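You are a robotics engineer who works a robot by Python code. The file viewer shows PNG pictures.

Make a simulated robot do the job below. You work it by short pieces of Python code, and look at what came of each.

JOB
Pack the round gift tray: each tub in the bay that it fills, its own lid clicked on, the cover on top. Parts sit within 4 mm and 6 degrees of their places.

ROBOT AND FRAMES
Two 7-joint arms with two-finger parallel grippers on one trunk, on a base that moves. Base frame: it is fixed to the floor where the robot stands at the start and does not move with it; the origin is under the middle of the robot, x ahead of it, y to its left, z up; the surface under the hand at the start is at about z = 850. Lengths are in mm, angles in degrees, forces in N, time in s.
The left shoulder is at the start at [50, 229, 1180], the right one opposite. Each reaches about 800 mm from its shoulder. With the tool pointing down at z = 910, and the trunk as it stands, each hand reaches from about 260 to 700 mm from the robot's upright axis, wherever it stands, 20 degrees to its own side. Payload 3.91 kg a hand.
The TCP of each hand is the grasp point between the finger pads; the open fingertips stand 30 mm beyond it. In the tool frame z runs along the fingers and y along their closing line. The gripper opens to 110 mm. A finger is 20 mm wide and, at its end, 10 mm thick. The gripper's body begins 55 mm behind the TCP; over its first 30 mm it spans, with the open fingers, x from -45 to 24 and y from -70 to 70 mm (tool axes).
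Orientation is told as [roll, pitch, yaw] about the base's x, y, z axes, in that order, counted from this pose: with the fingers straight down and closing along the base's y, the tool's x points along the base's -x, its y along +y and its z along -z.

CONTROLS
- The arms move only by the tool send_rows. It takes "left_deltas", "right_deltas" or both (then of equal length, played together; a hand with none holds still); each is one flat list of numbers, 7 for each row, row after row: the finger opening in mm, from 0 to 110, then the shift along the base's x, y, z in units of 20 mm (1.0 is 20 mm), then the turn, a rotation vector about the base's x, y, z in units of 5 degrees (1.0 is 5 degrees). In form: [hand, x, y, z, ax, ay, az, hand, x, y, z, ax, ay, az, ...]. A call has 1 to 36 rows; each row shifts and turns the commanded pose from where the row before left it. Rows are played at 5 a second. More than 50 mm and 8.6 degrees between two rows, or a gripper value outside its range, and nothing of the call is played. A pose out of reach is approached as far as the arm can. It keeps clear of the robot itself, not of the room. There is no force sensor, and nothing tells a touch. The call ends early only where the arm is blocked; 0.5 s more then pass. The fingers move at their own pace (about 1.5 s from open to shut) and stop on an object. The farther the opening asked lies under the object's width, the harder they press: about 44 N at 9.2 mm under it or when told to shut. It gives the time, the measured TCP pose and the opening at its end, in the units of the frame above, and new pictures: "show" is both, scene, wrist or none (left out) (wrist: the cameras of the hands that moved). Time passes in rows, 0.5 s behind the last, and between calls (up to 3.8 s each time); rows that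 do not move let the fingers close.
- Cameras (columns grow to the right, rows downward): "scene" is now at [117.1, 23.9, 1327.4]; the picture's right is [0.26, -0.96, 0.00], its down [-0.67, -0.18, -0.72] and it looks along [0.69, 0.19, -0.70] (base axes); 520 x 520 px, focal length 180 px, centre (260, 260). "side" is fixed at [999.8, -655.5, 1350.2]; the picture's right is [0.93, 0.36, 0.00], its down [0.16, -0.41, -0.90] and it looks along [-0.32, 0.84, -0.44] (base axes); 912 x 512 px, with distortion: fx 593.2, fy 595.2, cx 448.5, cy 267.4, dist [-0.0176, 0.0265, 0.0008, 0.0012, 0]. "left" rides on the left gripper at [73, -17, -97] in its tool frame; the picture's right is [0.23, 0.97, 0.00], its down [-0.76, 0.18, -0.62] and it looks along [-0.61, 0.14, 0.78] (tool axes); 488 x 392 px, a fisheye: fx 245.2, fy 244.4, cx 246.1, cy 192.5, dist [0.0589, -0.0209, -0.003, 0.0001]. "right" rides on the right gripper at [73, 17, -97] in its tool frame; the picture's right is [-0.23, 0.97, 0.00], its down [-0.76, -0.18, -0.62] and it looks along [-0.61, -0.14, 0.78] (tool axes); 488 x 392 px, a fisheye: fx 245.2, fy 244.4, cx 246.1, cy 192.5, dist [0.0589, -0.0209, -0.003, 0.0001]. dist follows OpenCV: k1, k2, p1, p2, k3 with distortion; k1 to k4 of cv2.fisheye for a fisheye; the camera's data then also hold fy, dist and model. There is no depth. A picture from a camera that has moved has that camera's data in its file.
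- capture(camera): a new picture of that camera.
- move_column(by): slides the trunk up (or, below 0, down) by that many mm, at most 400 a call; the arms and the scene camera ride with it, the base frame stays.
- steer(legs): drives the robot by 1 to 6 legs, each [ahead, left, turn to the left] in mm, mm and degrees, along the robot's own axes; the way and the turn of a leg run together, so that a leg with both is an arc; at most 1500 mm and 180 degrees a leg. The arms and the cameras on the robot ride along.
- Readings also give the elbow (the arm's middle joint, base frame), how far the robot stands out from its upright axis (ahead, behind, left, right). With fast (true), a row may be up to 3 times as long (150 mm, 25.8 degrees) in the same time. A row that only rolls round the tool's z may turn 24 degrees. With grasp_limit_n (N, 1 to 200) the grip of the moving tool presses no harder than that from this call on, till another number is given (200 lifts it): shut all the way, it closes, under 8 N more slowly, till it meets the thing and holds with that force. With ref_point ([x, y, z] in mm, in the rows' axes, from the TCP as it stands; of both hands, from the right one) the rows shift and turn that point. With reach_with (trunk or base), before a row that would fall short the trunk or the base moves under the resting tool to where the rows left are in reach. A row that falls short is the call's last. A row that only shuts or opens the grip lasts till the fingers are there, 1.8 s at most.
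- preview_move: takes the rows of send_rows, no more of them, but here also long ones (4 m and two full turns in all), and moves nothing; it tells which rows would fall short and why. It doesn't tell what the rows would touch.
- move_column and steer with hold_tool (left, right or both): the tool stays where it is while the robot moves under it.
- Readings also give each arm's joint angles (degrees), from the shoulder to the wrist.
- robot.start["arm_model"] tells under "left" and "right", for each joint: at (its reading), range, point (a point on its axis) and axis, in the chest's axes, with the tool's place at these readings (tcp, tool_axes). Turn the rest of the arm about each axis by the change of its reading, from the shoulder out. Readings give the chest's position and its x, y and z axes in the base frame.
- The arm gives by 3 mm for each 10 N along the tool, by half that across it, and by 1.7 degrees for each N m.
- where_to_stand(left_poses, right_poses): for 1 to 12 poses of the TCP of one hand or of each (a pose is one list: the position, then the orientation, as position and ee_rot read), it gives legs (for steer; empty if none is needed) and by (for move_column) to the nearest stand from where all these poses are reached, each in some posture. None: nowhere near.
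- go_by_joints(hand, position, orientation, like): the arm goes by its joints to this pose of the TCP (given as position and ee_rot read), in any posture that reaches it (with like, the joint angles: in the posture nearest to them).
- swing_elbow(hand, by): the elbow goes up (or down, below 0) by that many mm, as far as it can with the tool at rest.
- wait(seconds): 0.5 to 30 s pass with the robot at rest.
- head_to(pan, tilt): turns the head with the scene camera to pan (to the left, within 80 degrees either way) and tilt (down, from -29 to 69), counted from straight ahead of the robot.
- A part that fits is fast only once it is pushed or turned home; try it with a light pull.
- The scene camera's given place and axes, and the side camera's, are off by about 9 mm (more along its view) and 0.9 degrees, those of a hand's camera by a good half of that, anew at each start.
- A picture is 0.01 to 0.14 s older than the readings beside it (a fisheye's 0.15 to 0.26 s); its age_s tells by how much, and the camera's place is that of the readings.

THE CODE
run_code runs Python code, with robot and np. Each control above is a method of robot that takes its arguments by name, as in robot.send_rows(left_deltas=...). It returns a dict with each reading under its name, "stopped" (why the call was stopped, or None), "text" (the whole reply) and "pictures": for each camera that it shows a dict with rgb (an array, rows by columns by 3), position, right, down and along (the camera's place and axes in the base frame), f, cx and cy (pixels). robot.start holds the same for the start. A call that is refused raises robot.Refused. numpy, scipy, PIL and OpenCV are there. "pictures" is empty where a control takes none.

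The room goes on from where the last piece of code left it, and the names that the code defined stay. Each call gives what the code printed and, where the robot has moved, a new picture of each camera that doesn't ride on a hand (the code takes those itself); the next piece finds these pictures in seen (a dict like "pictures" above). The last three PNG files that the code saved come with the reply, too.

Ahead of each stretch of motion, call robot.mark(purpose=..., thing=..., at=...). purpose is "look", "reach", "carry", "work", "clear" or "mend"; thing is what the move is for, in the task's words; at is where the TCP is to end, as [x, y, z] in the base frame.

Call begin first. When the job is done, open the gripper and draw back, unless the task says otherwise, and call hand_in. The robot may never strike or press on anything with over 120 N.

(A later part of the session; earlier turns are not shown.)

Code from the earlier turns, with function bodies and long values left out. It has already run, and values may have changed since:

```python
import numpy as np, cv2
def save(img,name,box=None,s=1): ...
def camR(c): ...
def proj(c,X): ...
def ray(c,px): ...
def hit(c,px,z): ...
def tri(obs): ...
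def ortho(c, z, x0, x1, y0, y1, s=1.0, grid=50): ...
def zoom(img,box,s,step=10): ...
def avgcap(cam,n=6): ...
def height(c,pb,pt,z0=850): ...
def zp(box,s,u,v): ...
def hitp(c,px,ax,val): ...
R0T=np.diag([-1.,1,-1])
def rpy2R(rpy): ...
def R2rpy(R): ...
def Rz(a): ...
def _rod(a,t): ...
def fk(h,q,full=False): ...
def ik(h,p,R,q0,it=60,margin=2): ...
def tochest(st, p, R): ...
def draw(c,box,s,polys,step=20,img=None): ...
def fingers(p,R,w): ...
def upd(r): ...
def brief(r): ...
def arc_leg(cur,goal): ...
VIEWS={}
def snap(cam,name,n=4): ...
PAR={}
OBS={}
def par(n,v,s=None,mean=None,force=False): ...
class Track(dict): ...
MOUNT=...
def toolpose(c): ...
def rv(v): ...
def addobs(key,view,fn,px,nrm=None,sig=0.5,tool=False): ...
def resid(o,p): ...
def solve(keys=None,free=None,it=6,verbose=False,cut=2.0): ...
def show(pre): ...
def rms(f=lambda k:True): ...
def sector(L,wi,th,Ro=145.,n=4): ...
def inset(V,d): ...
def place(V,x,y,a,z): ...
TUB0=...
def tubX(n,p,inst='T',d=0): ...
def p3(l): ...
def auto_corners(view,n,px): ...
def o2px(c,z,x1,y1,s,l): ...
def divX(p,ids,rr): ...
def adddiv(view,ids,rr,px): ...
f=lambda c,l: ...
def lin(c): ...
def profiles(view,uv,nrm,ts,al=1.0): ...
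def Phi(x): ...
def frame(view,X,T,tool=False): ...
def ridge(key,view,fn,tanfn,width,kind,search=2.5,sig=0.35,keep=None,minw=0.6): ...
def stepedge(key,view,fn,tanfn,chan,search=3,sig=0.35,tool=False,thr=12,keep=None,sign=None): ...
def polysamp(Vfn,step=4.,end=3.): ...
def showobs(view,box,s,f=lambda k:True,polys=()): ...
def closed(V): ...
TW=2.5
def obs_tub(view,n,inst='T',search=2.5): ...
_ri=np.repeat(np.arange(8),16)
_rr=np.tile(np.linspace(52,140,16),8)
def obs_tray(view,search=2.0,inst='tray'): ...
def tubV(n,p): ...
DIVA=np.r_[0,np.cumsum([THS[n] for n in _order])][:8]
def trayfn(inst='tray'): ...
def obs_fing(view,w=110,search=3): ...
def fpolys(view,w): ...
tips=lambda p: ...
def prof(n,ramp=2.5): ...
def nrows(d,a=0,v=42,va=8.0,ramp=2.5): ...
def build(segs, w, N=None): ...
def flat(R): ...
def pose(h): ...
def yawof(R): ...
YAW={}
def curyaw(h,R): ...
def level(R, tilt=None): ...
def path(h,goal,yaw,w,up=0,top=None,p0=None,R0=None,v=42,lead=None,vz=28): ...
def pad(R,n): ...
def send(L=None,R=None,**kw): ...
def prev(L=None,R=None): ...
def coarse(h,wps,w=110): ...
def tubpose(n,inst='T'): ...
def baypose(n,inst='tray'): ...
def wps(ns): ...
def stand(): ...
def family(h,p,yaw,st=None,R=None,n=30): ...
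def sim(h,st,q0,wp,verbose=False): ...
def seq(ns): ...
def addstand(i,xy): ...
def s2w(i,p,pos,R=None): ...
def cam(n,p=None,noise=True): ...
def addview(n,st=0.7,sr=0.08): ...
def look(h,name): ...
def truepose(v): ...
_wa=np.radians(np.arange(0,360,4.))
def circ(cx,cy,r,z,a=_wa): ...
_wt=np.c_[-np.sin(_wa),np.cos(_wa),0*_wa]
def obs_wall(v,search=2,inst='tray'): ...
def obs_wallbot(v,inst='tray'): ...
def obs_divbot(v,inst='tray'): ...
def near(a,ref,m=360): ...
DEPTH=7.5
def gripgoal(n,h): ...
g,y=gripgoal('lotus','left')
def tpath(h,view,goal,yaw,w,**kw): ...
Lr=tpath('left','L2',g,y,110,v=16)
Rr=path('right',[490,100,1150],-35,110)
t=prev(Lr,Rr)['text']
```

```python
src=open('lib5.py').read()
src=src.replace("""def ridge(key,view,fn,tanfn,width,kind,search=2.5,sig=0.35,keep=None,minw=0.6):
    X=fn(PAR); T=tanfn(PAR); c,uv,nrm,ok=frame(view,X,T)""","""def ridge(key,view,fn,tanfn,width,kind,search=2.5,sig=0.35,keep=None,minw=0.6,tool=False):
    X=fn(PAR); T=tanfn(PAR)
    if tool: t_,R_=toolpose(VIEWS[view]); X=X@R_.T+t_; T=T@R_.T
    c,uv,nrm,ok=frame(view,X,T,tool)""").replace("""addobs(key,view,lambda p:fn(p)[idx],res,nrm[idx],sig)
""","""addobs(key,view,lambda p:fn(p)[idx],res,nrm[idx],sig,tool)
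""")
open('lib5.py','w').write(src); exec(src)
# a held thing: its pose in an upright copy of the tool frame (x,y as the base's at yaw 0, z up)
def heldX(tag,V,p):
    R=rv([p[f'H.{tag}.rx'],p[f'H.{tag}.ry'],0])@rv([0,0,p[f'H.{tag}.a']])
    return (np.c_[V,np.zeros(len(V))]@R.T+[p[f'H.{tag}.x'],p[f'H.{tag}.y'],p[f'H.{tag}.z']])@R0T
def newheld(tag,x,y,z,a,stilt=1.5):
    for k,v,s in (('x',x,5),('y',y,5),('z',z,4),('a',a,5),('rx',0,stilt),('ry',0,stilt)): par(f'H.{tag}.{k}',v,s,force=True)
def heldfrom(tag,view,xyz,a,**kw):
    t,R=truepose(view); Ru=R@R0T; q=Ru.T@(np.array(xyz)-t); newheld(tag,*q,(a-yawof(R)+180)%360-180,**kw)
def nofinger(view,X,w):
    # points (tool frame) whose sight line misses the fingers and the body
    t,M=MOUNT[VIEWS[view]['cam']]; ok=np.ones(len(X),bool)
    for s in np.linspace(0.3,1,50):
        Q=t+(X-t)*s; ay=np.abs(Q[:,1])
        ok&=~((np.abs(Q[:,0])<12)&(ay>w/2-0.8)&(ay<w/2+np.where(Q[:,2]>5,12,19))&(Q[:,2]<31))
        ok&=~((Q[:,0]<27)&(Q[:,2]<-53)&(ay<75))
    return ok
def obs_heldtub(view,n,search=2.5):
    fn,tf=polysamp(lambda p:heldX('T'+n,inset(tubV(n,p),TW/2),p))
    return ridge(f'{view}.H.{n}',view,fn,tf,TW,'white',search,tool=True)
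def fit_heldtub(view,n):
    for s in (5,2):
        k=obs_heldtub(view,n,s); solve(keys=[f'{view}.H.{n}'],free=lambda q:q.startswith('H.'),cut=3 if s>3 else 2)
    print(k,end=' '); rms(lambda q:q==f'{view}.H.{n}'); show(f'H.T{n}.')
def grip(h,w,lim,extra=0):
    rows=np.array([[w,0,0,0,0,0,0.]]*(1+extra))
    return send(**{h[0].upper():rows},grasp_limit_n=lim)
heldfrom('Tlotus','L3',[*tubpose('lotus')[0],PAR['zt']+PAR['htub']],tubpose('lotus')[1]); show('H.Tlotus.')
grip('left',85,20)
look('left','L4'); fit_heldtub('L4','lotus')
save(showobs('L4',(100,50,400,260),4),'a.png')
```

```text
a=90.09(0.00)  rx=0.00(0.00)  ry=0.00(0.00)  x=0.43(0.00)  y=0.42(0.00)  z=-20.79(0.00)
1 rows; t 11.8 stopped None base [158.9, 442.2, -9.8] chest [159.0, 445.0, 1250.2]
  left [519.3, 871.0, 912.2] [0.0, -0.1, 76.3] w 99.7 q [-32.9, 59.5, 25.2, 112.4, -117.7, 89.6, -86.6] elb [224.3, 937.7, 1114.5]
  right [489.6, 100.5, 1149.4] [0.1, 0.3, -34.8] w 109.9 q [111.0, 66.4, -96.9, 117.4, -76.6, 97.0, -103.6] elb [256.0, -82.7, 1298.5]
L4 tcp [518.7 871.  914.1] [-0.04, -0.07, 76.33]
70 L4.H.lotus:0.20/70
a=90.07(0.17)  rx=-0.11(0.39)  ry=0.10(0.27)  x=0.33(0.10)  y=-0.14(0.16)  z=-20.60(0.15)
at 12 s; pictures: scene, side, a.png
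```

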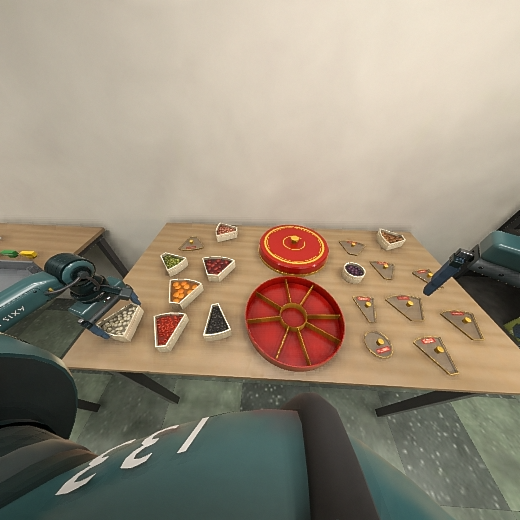

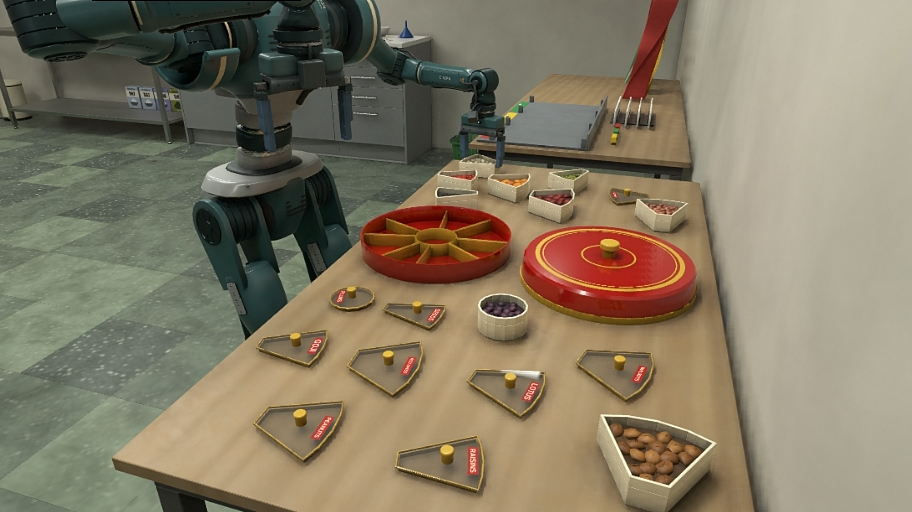

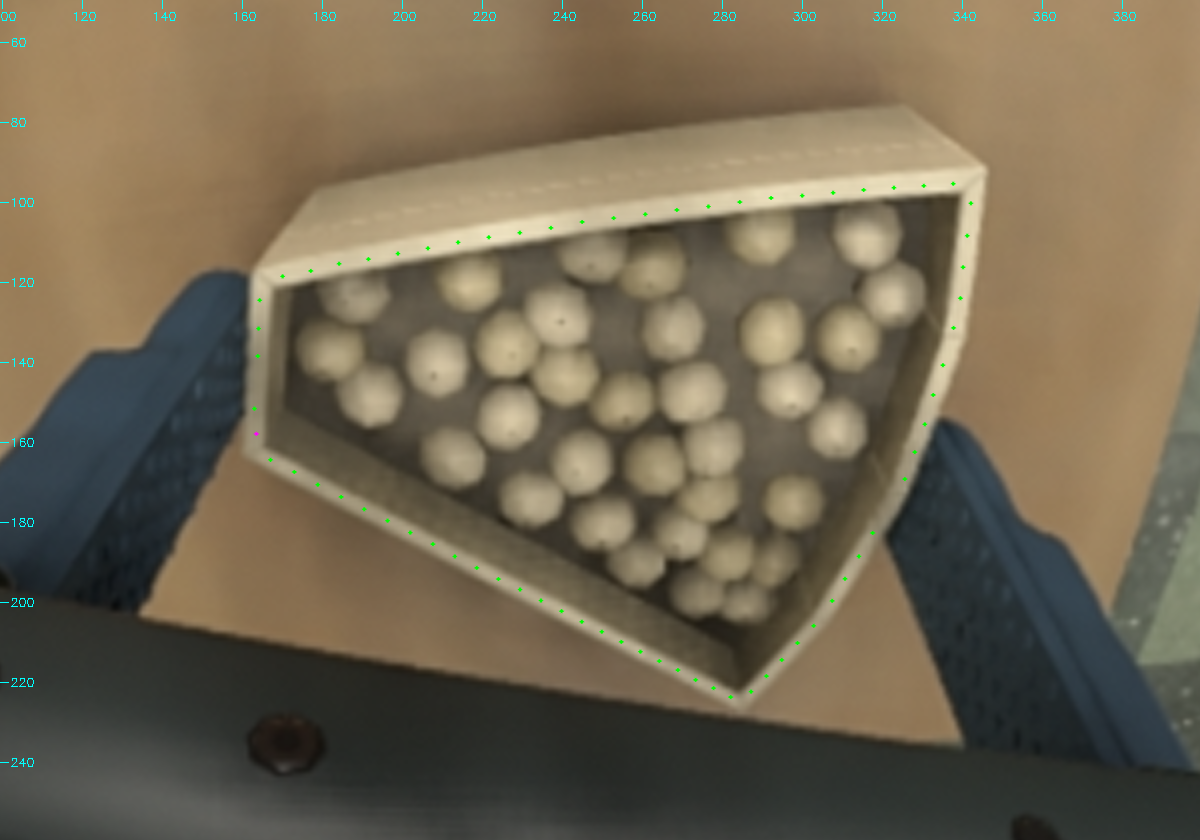

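```python
def putgoal(tag,xy,a,z,h):
    # TCP pose that sets the held thing's origin at xy,z with heading a
    y=near(a-PAR[f'H.{tag}.a'],YAW[h]); q=np.array([PAR[f'H.{tag}.{k}'] for k in 'xyz'])
    return np.r_[xy,z]-Rz(y)@q,y
def carry_tub(h,n,view,w=85,top=982,yaw=None):
    b,a=baypose(n); g,y=putgoal('T'+n,b,a,PAR['zt']+PAR['htub']*2+PAR['hfloor']+9,h)
    if yaw is not None: y=near(y,yaw)
    R=tpath(h,view,g,y,w,top=top,up=48,v=36,lead=1)
    t=prev(**{h[0].upper():R})['text']; print(len(R),g.round(1),round(y,1),t); assert 'every row' in t
    robot.mark(purpose='carry',thing=n+' tub',at=[float(g[0]),float(g[1]),919.])
    return send(**{h[0].upper():R})
def same(new,old):
    for a in ('tx','ty','tz','rx','ry','rz'): PAR[f'v.{new}.{a}']=PAR[f'v.{old}.{a}']
same('L4','L3')
carry_tub('left','lotus','L4')
look('left','L5'); fit_heldtub('L5','lotus')
def fit_tray(v,full=True):
    obs_tray(v,4); solve(keys=[f'{v}.tray'],free=lambda q:q.startswith(f'v.{v}.'),cut=4)
    print('tray pts',obs_tray(v,2),obs_wall(v))
    if full: solve()
    else: solve(keys=[k for k in OBS if OBS[k]['view']==v],free=lambda q:q.startswith(f'v.{v}.'))
    rms(lambda k:OBS[k]['view']==v); show(f'v.{v}.')
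fit_tray('L5'); show('tray.'); show('m.left.'); show('zt'); show('h')
def bayoutline(n):
    b,a=baypose(n); return closed(place(tubV(n,PAR),*b,a,PAR['zt']+PAR['hdiv']))
save(showobs('L5',(0,0,488,300),3.2,polys=[(bayoutline('lotus'),(0,255,255))]),'a.png')
print(truepose('L5')[0],R2rpy(truepose('L5')[1]),putgoal('Tlotus',*baypose('lotus'),900,'left'))
```

```text
18 [604.6 453.8 965.3] -9.3 every row is in reach
18 rows; t 15.9 stopped None base [158.9, 442.2, -9.8] chest [159.0, 444.9, 1250.9]
  left [603.2, 455.2, 967.2] [-0.2, 0.1, -8.9] w 99.7 q [61.9, 27.0, -71.8, 99.8, -113.8, 97.9, -112.2] elb [520.2, 742.9, 1121.5]
  right [489.6, 100.5, 1149.3] [0.1, 0.3, -34.8] w 109.9 q [110.9, 66.5, -97.0, 117.5, -76.7, 96.9, -103.6] elb [253.7, -83.0, 1301.1]
L5 tcp [603.8 454.1 965.4] [-0.32, 0.16, -8.88]
59 L5.H.lotus:0.22/59
a=90.01(0.20)  rx=-0.46(0.48)  ry=0.19(0.37)  x=0.15(0.10)  y=-0.24(0.22)  z=-20.54(0.19)
tray pts 103 17
L5.H.lotus:0.26/59  L5.tray:0.34/103  L5.wall:0.42/17
rx=-0.07(0.06)  ry=-0.13(0.07)  rz=-0.10(0.05)  tx=0.58(0.39)  ty=0.93(0.37)  tz=1.01(0.37)
a=9.14(0.05)  rhub=41.28(0.08)  rout=149.77(0.26)  rwall=148.58(0.20)  x=589.59(0.47)  y=359.61(0.35)
f=-0.00(0.00)  rx=-0.14(0.06)  ry=-0.29(0.05)  rz=-0.26(0.03)  tx=-1.66(0.15)  ty=6.21(0.31)  tz=-0.50(0.70)
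zt=849.71(1.00)
div=28.12(0.34)  floor=3.26(0.38)  knob=22.00(0.00)  lid=8.00(0.00)  tub=41.15(0.39)  wall=38.50(0.34)
[604.6122152  454.8199176  966.55390101] [-0.36593264  0.02563223 -8.98186617] (array([604.43958133, 453.53620738, 920.73483245]), np.float64(-9.234321461321628))
at 16 s; pictures: scene, side, a.png
```

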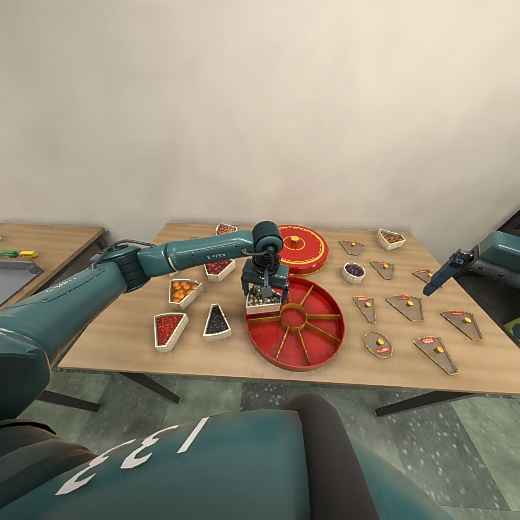

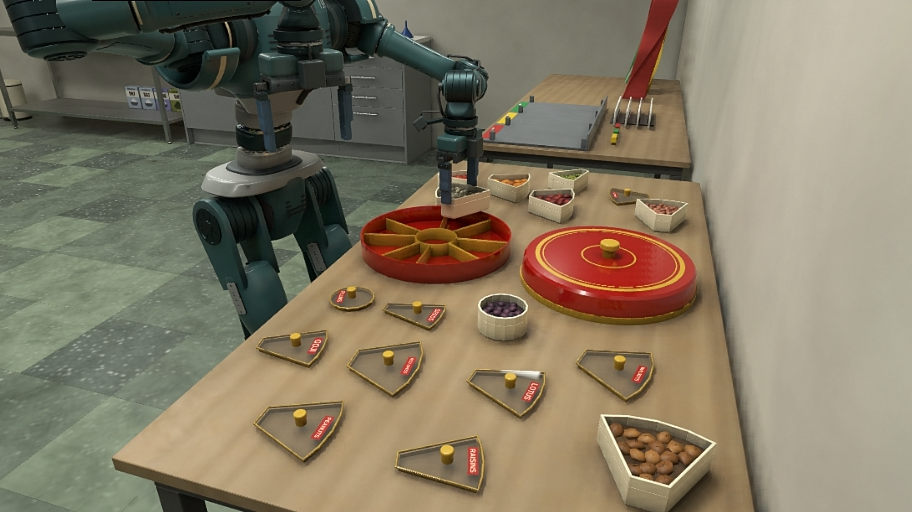

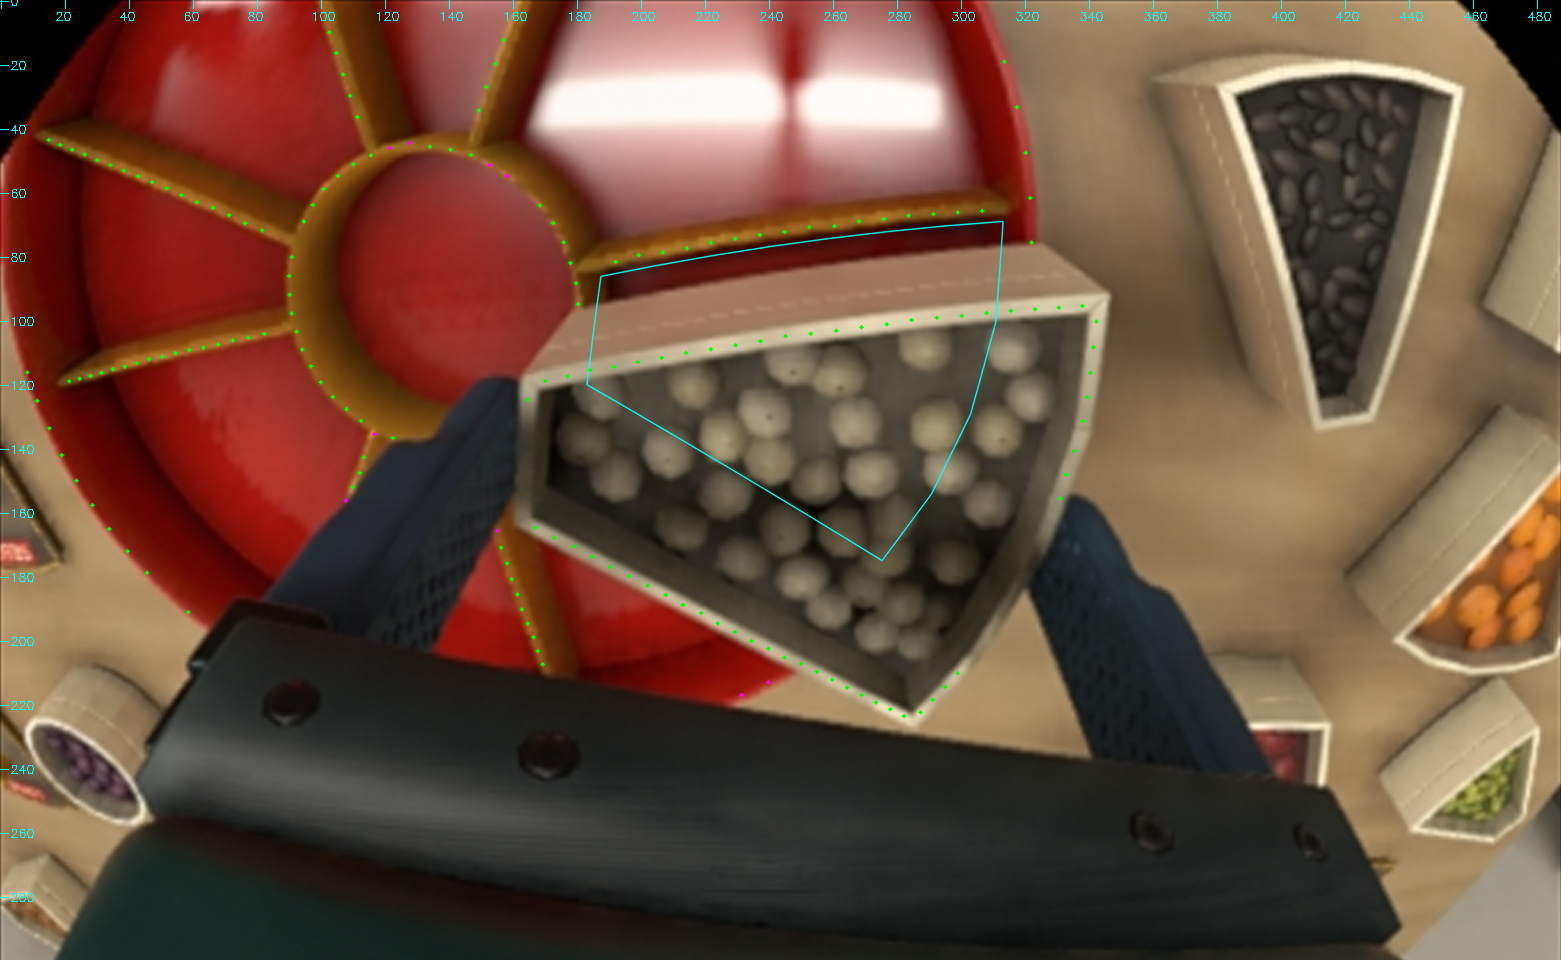

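```python
look('left','L6'); same('L6','L5')
print(np.abs(VIEWS['L6']['rgb'].astype(int)-VIEWS['L5']['rgb']).mean())
for v in ('L5',): print([obs_tub(v,n) for n in ('seeds','apricots','raisins')])
fit_tray('L6',False); solve()
for v in ('L5','L6'): print(truepose(v)[0].round(2),R2rpy(truepose(v)[1]).round(2))
show('m.left.'); show('tray.'); show('zt'); show('h'); rms(lambda k:k[:2]=='L5')
```

```text
L6 tcp [603.8 454.1 965.4] [-0.32, 0.16, -8.88]
2.815030110404818
[66, 39, 53]
tray pts 103 17
L6.tray:0.34/103  L6.wall:0.42/17
rx=-0.07(0.06)  ry=-0.13(0.06)  rz=-0.10(0.03)  tx=0.59(0.23)  ty=0.93(0.23)  tz=1.00(0.22)
[604.23 454.49 967.05] [-0.19  0.1  -8.88]
[604.42 454.68 966.38] [-0.37  0.04 -8.96]
f=-0.00(0.00)  rx=-0.14(0.05)  ry=-0.29(0.05)  rz=-0.27(0.03)  tx=-1.67(0.14)  ty=6.20(0.30)  tz=-0.46(0.70)
a=9.16(0.05)  rhub=41.26(0.07)  rout=149.78(0.26)  rwall=148.61(0.19)  x=589.40(0.44)  y=359.50(0.32)
zt=849.49(0.98)
div=28.18(0.33)  floor=3.27(0.38)  knob=22.00(0.00)  lid=8.00(0.00)  tub=41.01(0.39)  wall=38.41(0.33)
L5.H.lotus:0.26/59  L5.tray:0.37/103  L5.wall:0.51/17  L5.T.seeds:0.21/66  L5.T.apricots:0.12/39  L5.T.raisins:0.08/53
at 16 s; pictures: none, as the robot has not moved
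```

```python
def sink(h,view,g,y,w,v=12,nl=2):
    p0,R0=truepose(view); y0=near(yawof(R0),YAW[h]); YAW[h]=y0; d=np.array(g)-p0; n=max(3,nrows(abs(d[2]),0,v)); lv=level(R0)
    lv=lv if np.linalg.norm(lv)>0.2 else lv*0
    print('sink',d.round(2),round(y-y0,2),lv.round(2))
    return build([(0,n,[0,0,d[2]],[0,0,0]),(0,nl,[d[0],d[1],0],lv+[0,0,y-y0])],w)
def put_tub(h,n,view,w=85,clear=1.0):
    b,a=baypose(n); g,y=putgoal('T'+n,b,a,PAR['zt']+PAR['htub']+PAR['hfloor']+0.3,h)
    g[2]=max(g[2],PAR['zt']+PAR['hwall']+30+clear); print('goal',g.round(1),'drop',round(g[2]+PAR[f'H.T{n}.z']-(PAR['zt']+PAR['htub']+PAR['hfloor']),1))
    return send(**{h[0].upper():sink(h,view,g,y,w)})
put_tub('left','lotus','L6')
look('left','L7'); fit_heldtub('L7','lotus'); fit_tray('L7')
def heldworld(tag,view):
    t,R=truepose(view); return t+R@R0T@np.array([PAR[f'H.{tag}.{k}'] for k in 'xyz']),yawof(R)+PAR[f'H.{tag}.a']
print(heldworld('Tlotus','L7'),baypose('lotus'),truepose('L7')[0])
save(showobs('L7',(0,0,488,300),3.2,polys=[(bayoutline('lotus'),(0,255,255))]),'a.png')
```

```text
goal [604.3 453.8 918.9] drop 4.4
sink [ -0.1   -0.87 -47.49] -0.23 [ 0.36 -0.1  -0.  ]
6 rows; t 17.4 stopped None base [158.9, 442.2, -9.8] chest [158.5, 444.9, 1251.0]
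  left [604.6, 453.5, 919.5] [0.7, -0.3, -9.4] w 99.7 q [58.7, 26.0, -75.4, 95.9, -118.2, 92.9, -114.0] elb [507.6, 736.6, 1105.0]
  right [489.2, 100.5, 1149.6] [0.2, 0.2, -34.8] w 109.9 q [110.9, 66.5, -97.0, 117.5, -76.7, 96.9, -103.6] elb [253.7, -83.0, 1301.1]
L7 tcp [605.7 453.8 919.7] [0.62, -0.37, -9.38]
58 L7.H.lotus:0.28/58
a=89.74(0.20)  rx=-0.67(0.48)  ry=-0.01(0.36)  x=0.02(0.10)  y=-0.09(0.22)  z=-20.34(0.19)
tray pts 77 11
L7.H.lotus:0.31/58  L7.tray:0.46/77  L7.wall:0.38/11
rx=-0.03(0.06)  ry=0.06(0.07)  rz=-0.07(0.05)  tx=-0.44(0.32)  ty=-0.64(0.32)  tz=-0.03(0.32)
(array([605.45822692, 453.09431727, 899.01928351]), np.float64(80.46187005623882)) (array([604.62831588, 453.77638974]), np.float64(80.84255081748108)) [605.14299324 453.03713817 919.55700707]
at 17 s; pictures: scene, side, a.png
```

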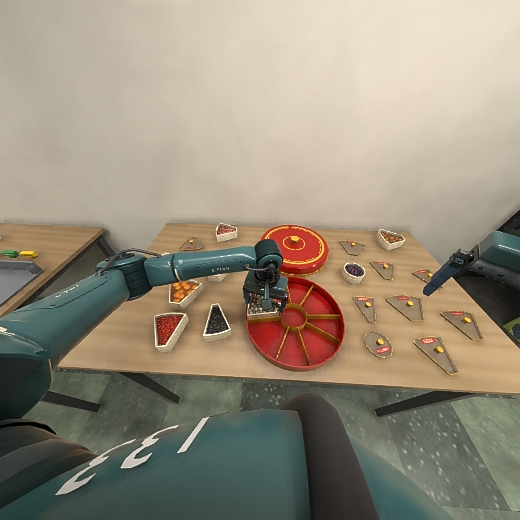

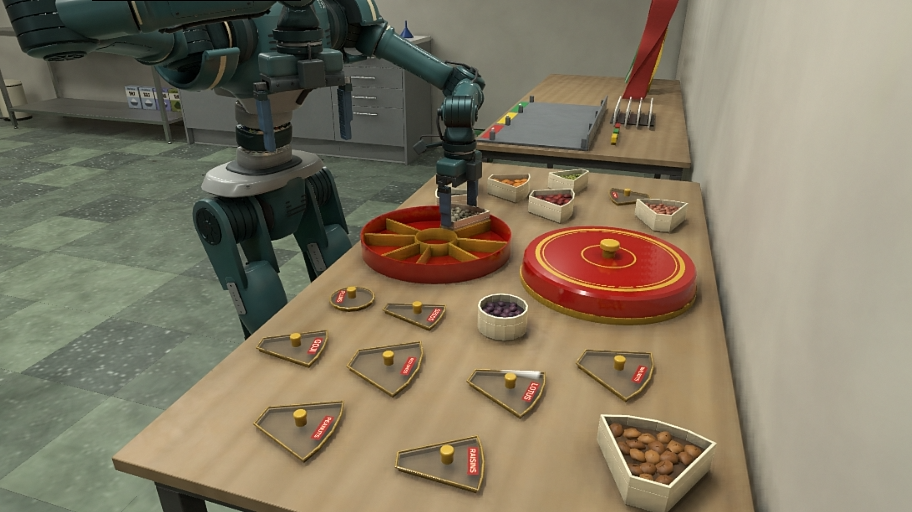

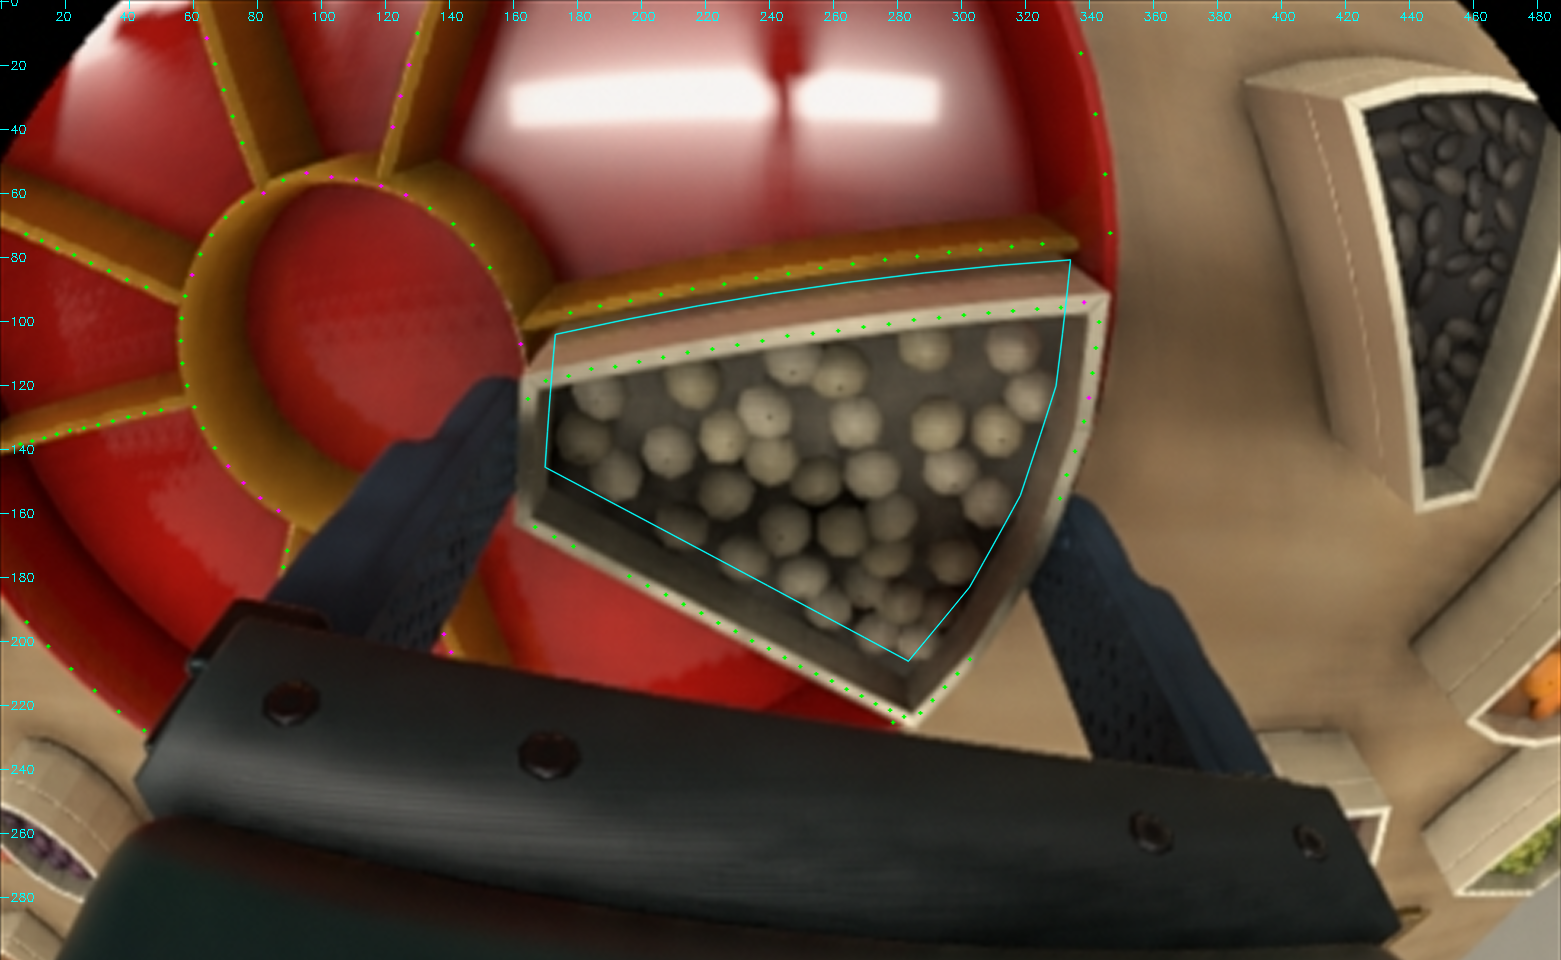

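```python
def seatX(n,p,d=0): return place(inset(tubV(n,p),d),p[f'B.{n}.x'],p[f'B.{n}.y'],p[f'B.{n}.a'],p['zt']+p['htub']+p['hseat']+p[f'B.{n}.dz'])
par('hseat',3.5,1.5)
SEATED=[]
def seat(n):
    b,a=baypose(n)
    for k,v,s in (('x',b[0],3),('y',b[1],3),('a',a,3),('dz',0,0.05)): par(f'B.{n}.{k}',v,s,force=True)
    if n not in SEATED: SEATED.append(n)
def obs_seat(view,n,search=2.5):
    fn,tf=polysamp(lambda p:seatX(n,p,TW/2)); return ridge(f'{view}.B.{n}',view,fn,tf,TW,'white',search)
def seatrep(ns=None):
    for n in (ns or SEATED):
        if n=='plums': continue
        b,a=baypose(n); d=Rz(-a)[:2,:2]@(np.array([PAR[f'B.{n}.x'],PAR[f'B.{n}.y']])-b); print(f'  {n}: out {d[0]:.1f} side {d[1]:.1f} turn {(PAR[f"B.{n}.a"]-a+180)%360-180:.1f}',end=';')
    print(' hseat',round(PAR['hseat'],2))
robot.mark(purpose='clear',thing='lotus tub',at=[605,453,919])
send(L=np.array([[110,0,0,0,0,0,0.]]))
look('left','L8'); same('L8','L7'); seat('lotus')
obs_tray('L8');obs_wall('L8'); print(obs_seat('L8','lotus',6),obs_tub('L8','seeds')); solve(keys=[k for k in OBS if k.startswith('L8')],free=lambda q:q.startswith('v.L8') or q.startswith('B.') or q=='hseat',cut=5)
print(obs_seat('L8','lotus')); solve(); seatrep(); rms(lambda k:k[:2]=='L8'); print(truepose('L8')[0],R2rpy(truepose('L8')[1]))
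save(showobs('L8',(0,0,488,300),3.2),'a.png')
```

```text
1 rows; t 18.0 stopped None base [158.9, 442.2, -9.8] chest [158.5, 444.8, 1251.0]
  left [604.9, 453.1, 919.6] [0.5, -0.1, -9.3] w 109.4 q [58.8, 25.9, -75.4, 95.7, -118.0, 92.9, -114.0] elb [513.8, 738.0, 1103.4]
  right [489.1, 100.4, 1149.4] [0.2, 0.2, -34.8] w 109.9 q [110.9, 66.5, -97.0, 117.5, -76.7, 96.9, -103.6] elb [253.7, -83.0, 1301.1]
L8 tcp [604.6 451.9 918.6] [0.44, -0.02, -9.33]
58 48
59
  lotus: out -1.0 side -0.3 turn -0.2; hseat 5.82
L8.tray:0.39/53  L8.wall:0.43/8  L8.B.lotus:0.29/59  L8.T.seeds:0.19/48
[604.69463226 451.25424586 918.47088979] [ 7.24871292e-01 -3.96002259e-03 -9.32051707e+00]
at 18 s; pictures: scene, side, a.png
```

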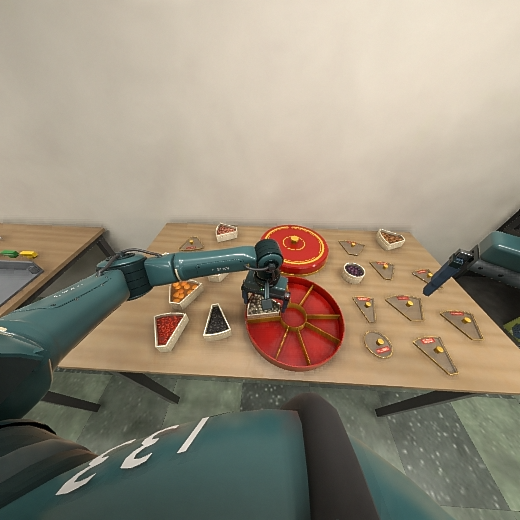

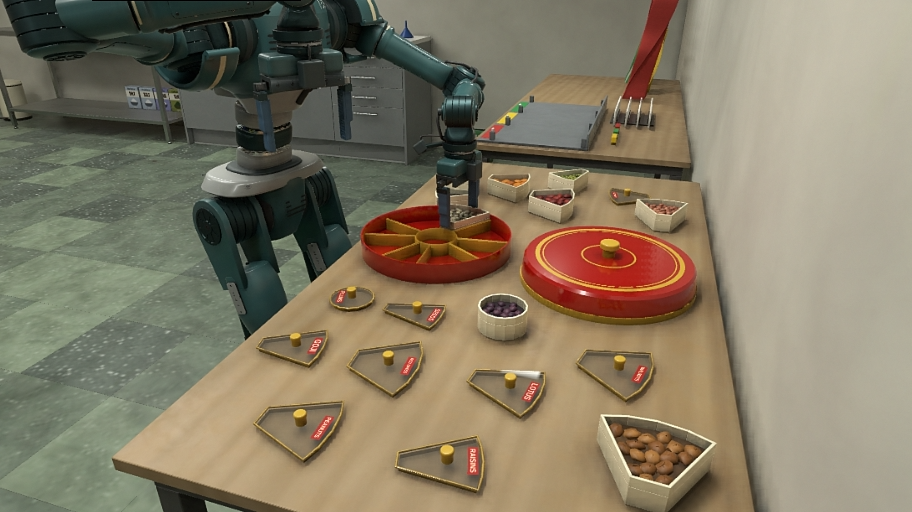

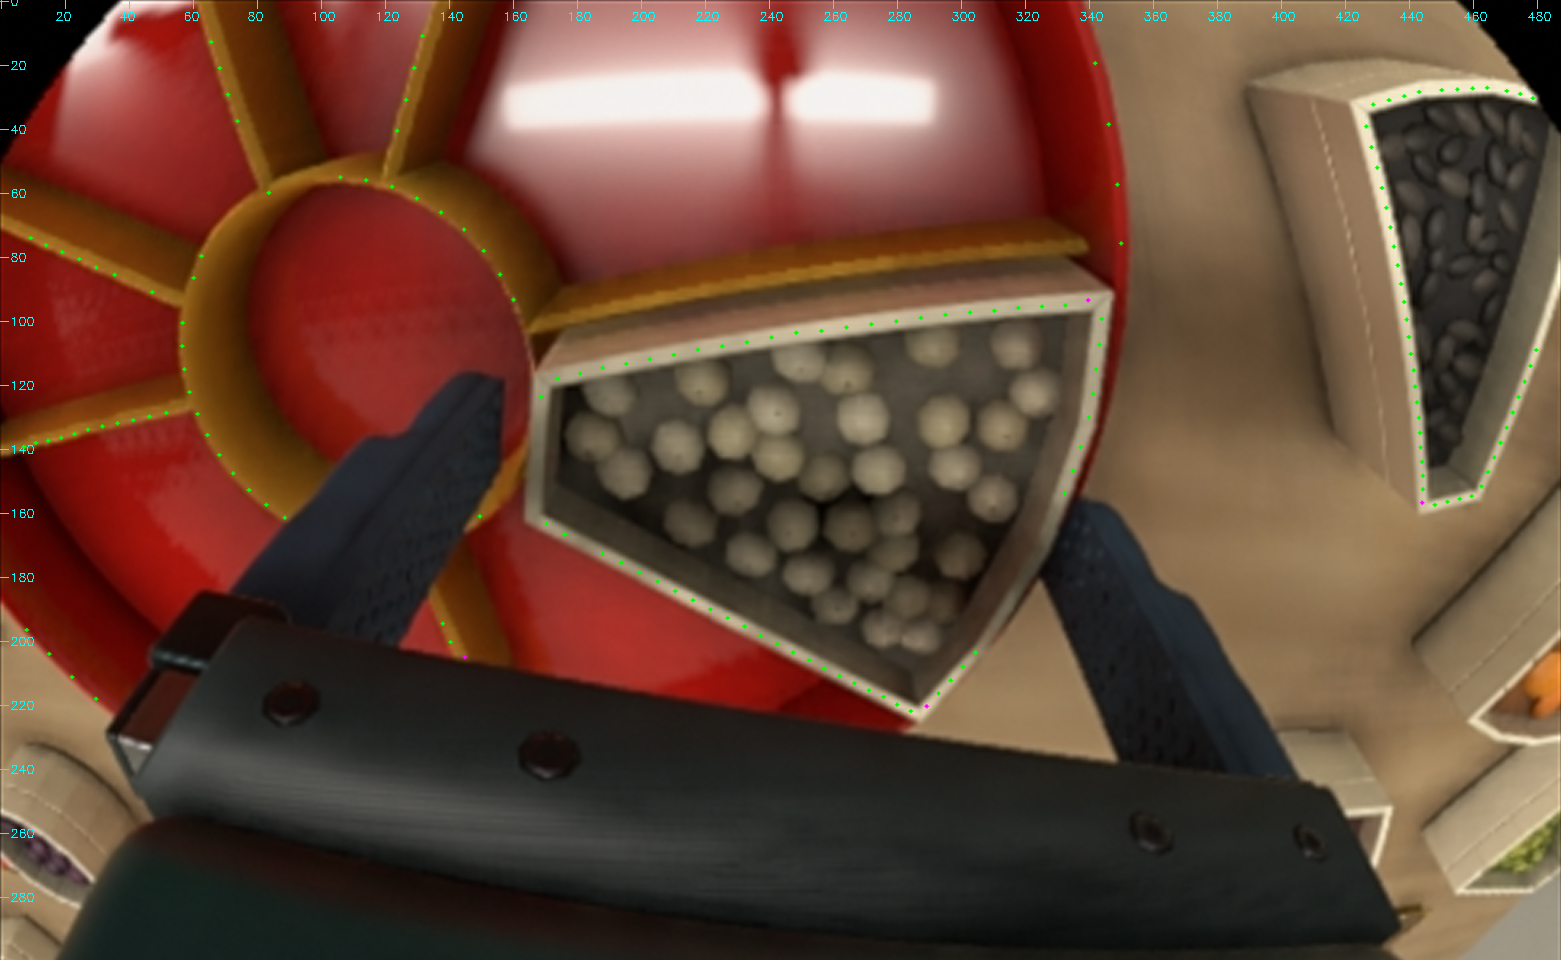

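```python
def newtray(name,old):
    for k in 'xya': par(f'{name}.{k}',PAR[f'{old}.{k}'],3,force=True)
newtray('t2','tray'); newtray('t1b','tray')
for it in range(2):
    obs_tray('L8',3,'t2'); obs_wall('L8',3,'t2'); obs_tray('L7',3,'t1b'); obs_wall('L7',3,'t1b')
    for v in('L7','L8'): [obs_tub(v,n) for n in ('seeds','apricots','raisins')]
    solve()
for q in('tray.','t1b.','t2.','zt','h','m.left.'): show(q)
rms(lambda k:k[:2] in('L7','L8'))
for v in('L7','L8'): print(truepose(v)[0],R2rpy(truepose(v)[1]))
print(heldworld('Tlotus','L7'))
save(np.hstack([zoom(VIEWS[v]['rgb'],(290,0,380,200),6) for v in('L7','L8')]),'a.png')
S=avgcap('side'); save(zoom(S['rgb'],(420,180,520,250),12),'b.png')
```

```text
a=9.16(0.04)  rhub=41.20(0.06)  rout=149.67(0.25)  rwall=148.55(0.18)  x=589.31(0.40)  y=359.78(0.28)
a=9.46(0.07)  x=589.43(0.45)  y=359.65(0.33)
a=9.43(0.07)  x=589.44(0.45)  y=359.94(0.33)
zt=849.80(0.92)
div=28.28(0.33)  floor=3.30(0.38)  knob=22.00(0.00)  lid=8.00(0.00)  seat=5.86(0.21)  tub=40.87(0.37)  wall=38.31(0.33)
f=-0.00(0.00)  rx=-0.18(0.04)  ry=-0.35(0.04)  rz=-0.27(0.03)  tx=-1.83(0.12)  ty=6.32(0.29)  tz=-0.54(0.68)
L7.H.lotus:0.31/58  L7.tray:0.43/77  L7.wall:0.58/11  L8.tray:0.49/75  L8.wall:0.37/8  L8.B.lotus:0.29/59  L8.T.seeds:0.15/47  L7.T.seeds:0.14/48  L7.T.apricots:0.11/21  L7.T.raisins:0.10/23  L8.T.apricots:0.14/20  L8.T.raisins:0.07/23
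[604.88085561 453.15800582 919.44016661] [ 0.43297984 -0.22006397 -9.24714014]
[604.89093197 451.407535   918.5319722 ] [ 0.75932688 -0.04189158 -9.27604275]
(array([605.07928675, 453.12465395, 899.03495577]), np.float64(80.71321498521309))
at 18 s; pictures: a.png, b.png
```

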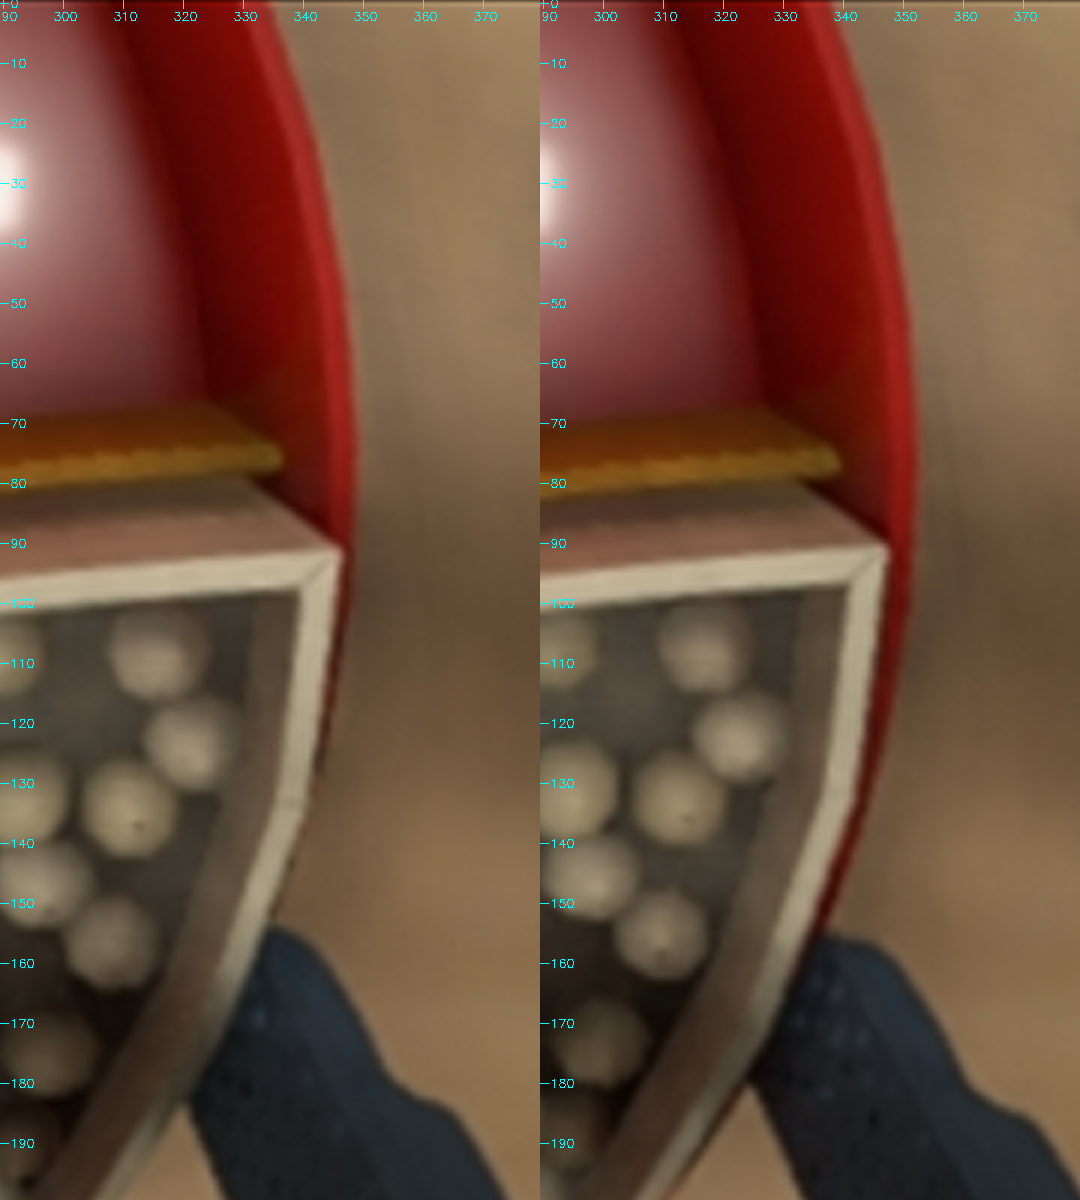

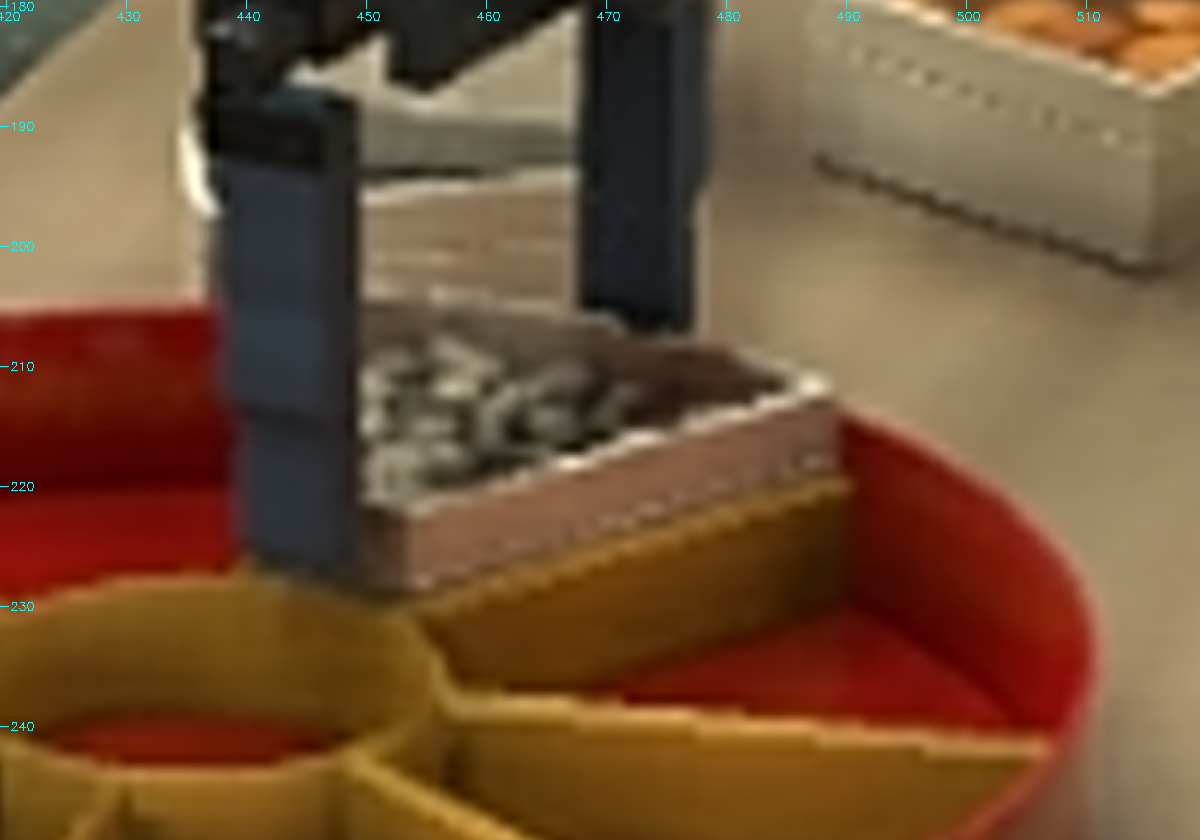

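```python
for k in [k for k in OBS if k in('L7.tray','L7.wall','L8.tray','L8.wall')]: del OBS[k]
for v in('L7','L8'): obs_tray(v); obs_wall(v)
solve()
WALLTOP=889.6
CT={'left':np.array([0.36,-0.1,0]),'right':np.zeros(3)}
def tpath(h,view,goal,yaw,w,**kw):
    p0,R0=truepose(view); y0=near(yawof(R0),YAW[h]); YAW[h]=y0
    R=path(h,goal,yaw,w,p0=p0,R0=y0,**kw); R[0,4:]-=CT[h]/5
    return R
def sink(h,view,g,y,w,v=12,nl=2):
    p0,R0=truepose(view); y0=near(yawof(R0),YAW[h]); YAW[h]=y0; d=np.array(g)-p0; n=max(3,nrows(abs(d[2]),0,v))
    print('sink',d.round(2),round(y-y0,2),'tilt',level(R0).round(2))
    return build([(0,n,[0,0,d[2]],[0,0,0]),(0,nl,[d[0],d[1],0],[0,0,y-y0])],w)
def put_tub(h,n,view,w=85):
    b,a=baypose(n); g,y=putgoal('T'+n,b,a,PAR['zt']+PAR['htub']+PAR['hseat']+0.3,h)
    g[2]=max(g[2],WALLTOP+30+0.8); print('goal',g.round(1),'drop',round(g[2]+PAR[f'H.T{n}.z']-(PAR['zt']+PAR['htub']+PAR['hseat']),1))
    return send(**{h[0].upper():sink(h,view,g,y,w)})
NV={'left':8,'right':3}
def nlook(h):
    NV[h]+=1; v=h[0].upper()+str(NV[h]); look(h,v); LAST[h]=v; return v
LAST={'left':'L8','right':'R3'}
ONTABLE=[n for n in TUB0 if n!='lotus']
def fit_view(v,tubs=True,tray=True,seats=True,full=False,first=4):
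    def allobs(s):
        if tray: obs_tray(v,s); obs_wall(v,s)
        if tubs: [obs_tub(v,n,search=s) for n in ONTABLE if visible(v,tubX(n,PAR))]
        if seats: [obs_seat(v,n,s) for n in SEATED if n!='plums' and visible(v,seatX(n,PAR))]
        return [k for k in OBS if OBS[k]['view']==v and not OBS[k]['tool']]
    ks=allobs(first); solve(keys=ks,free=lambda q:q.startswith(f'v.{v}.'),cut=3)
    ks=allobs(2)
    if full: solve(it=3)
    else: solve(keys=[k for k in OBS if OBS[k]['view']==v or '.B.' in k or '.T.' in k],free=lambda q:q.startswith(f'v.{v}.') or q[:2] in('B.','T.'),it=3)
    rms(lambda k:OBS[k]['view']==v); t,R=truepose(v); print('true',t.round(2),R2rpy(R).round(2).tolist())
def visible(v,X,maxd=420):
    c=cam(v); uv=proj(c,X); return np.linalg.norm(X.mean(0)-c['position'])<maxd and ((uv[:,0]>0)&(uv[:,0]<488)&(uv[:,1]>0)&(uv[:,1]<270)).any()
def reach_tub(h,n,yaw,top=960,hover=0):
    g,y=gripgoal(n,h); y=near(y,yaw,180); g[2]+=hover
    R=tpath(h,LAST[h],g,y,110,top=top,up=14,lead=1)
    t=prev(**{h[0].upper():R})['text']; print(len(R),g.round(1),round(y,1),t); assert 'every row' in t
    robot.mark(purpose='reach',thing=n+' tub',at=[float(g[0]),float(g[1]),float(g[2]-hover)])
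    send(**{h[0].upper():R}); CT[h]=np.zeros(3)
    v=nlook(h); fit_view(v); g,y=gripgoal(n,h); t,R=truepose(v); print('off (tool x,y,z)',(Rz(-y)@(t-g)).round(1),round(near(yawof(R),y)-y,2)); return v
v=reach_tub('left','goji',100)
save(showobs(v,(0,0,488,300),3),'a.png')
```

```text
20 [501.3 726.9 913.2] 100.6 every row is in reach
20 rows; t 22.4 stopped None base [158.9, 442.2, -9.8] chest [158.8, 445.7, 1250.3]
  left [499.2, 731.5, 913.6] [-0.1, 0.0, 100.5] w 109.9 q [28.1, 83.1, -58.3, 128.8, -114.8, 71.1, -22.0] elb [333.3, 957.6, 1208.8]
  right [489.5, 100.5, 1149.5] [0.2, 0.2, -34.8] w 109.9 q [110.9, 66.5, -97.0, 117.5, -76.7, 96.9, -103.6] elb [253.7, -83.0, 1301.1]
L9 tcp [498.8 729.2 913.9] [-0.24, -0.04, 100.5]
L9.T.goji:0.25/71  L9.T.apricots:0.22/49
true [499.77 730.52 913.45] [-0.19, -0.02, 100.39]
off (tool x,y,z) [4.  0.9 0.2] -0.12
at 22 s; pictures: scene, side, a.png
```

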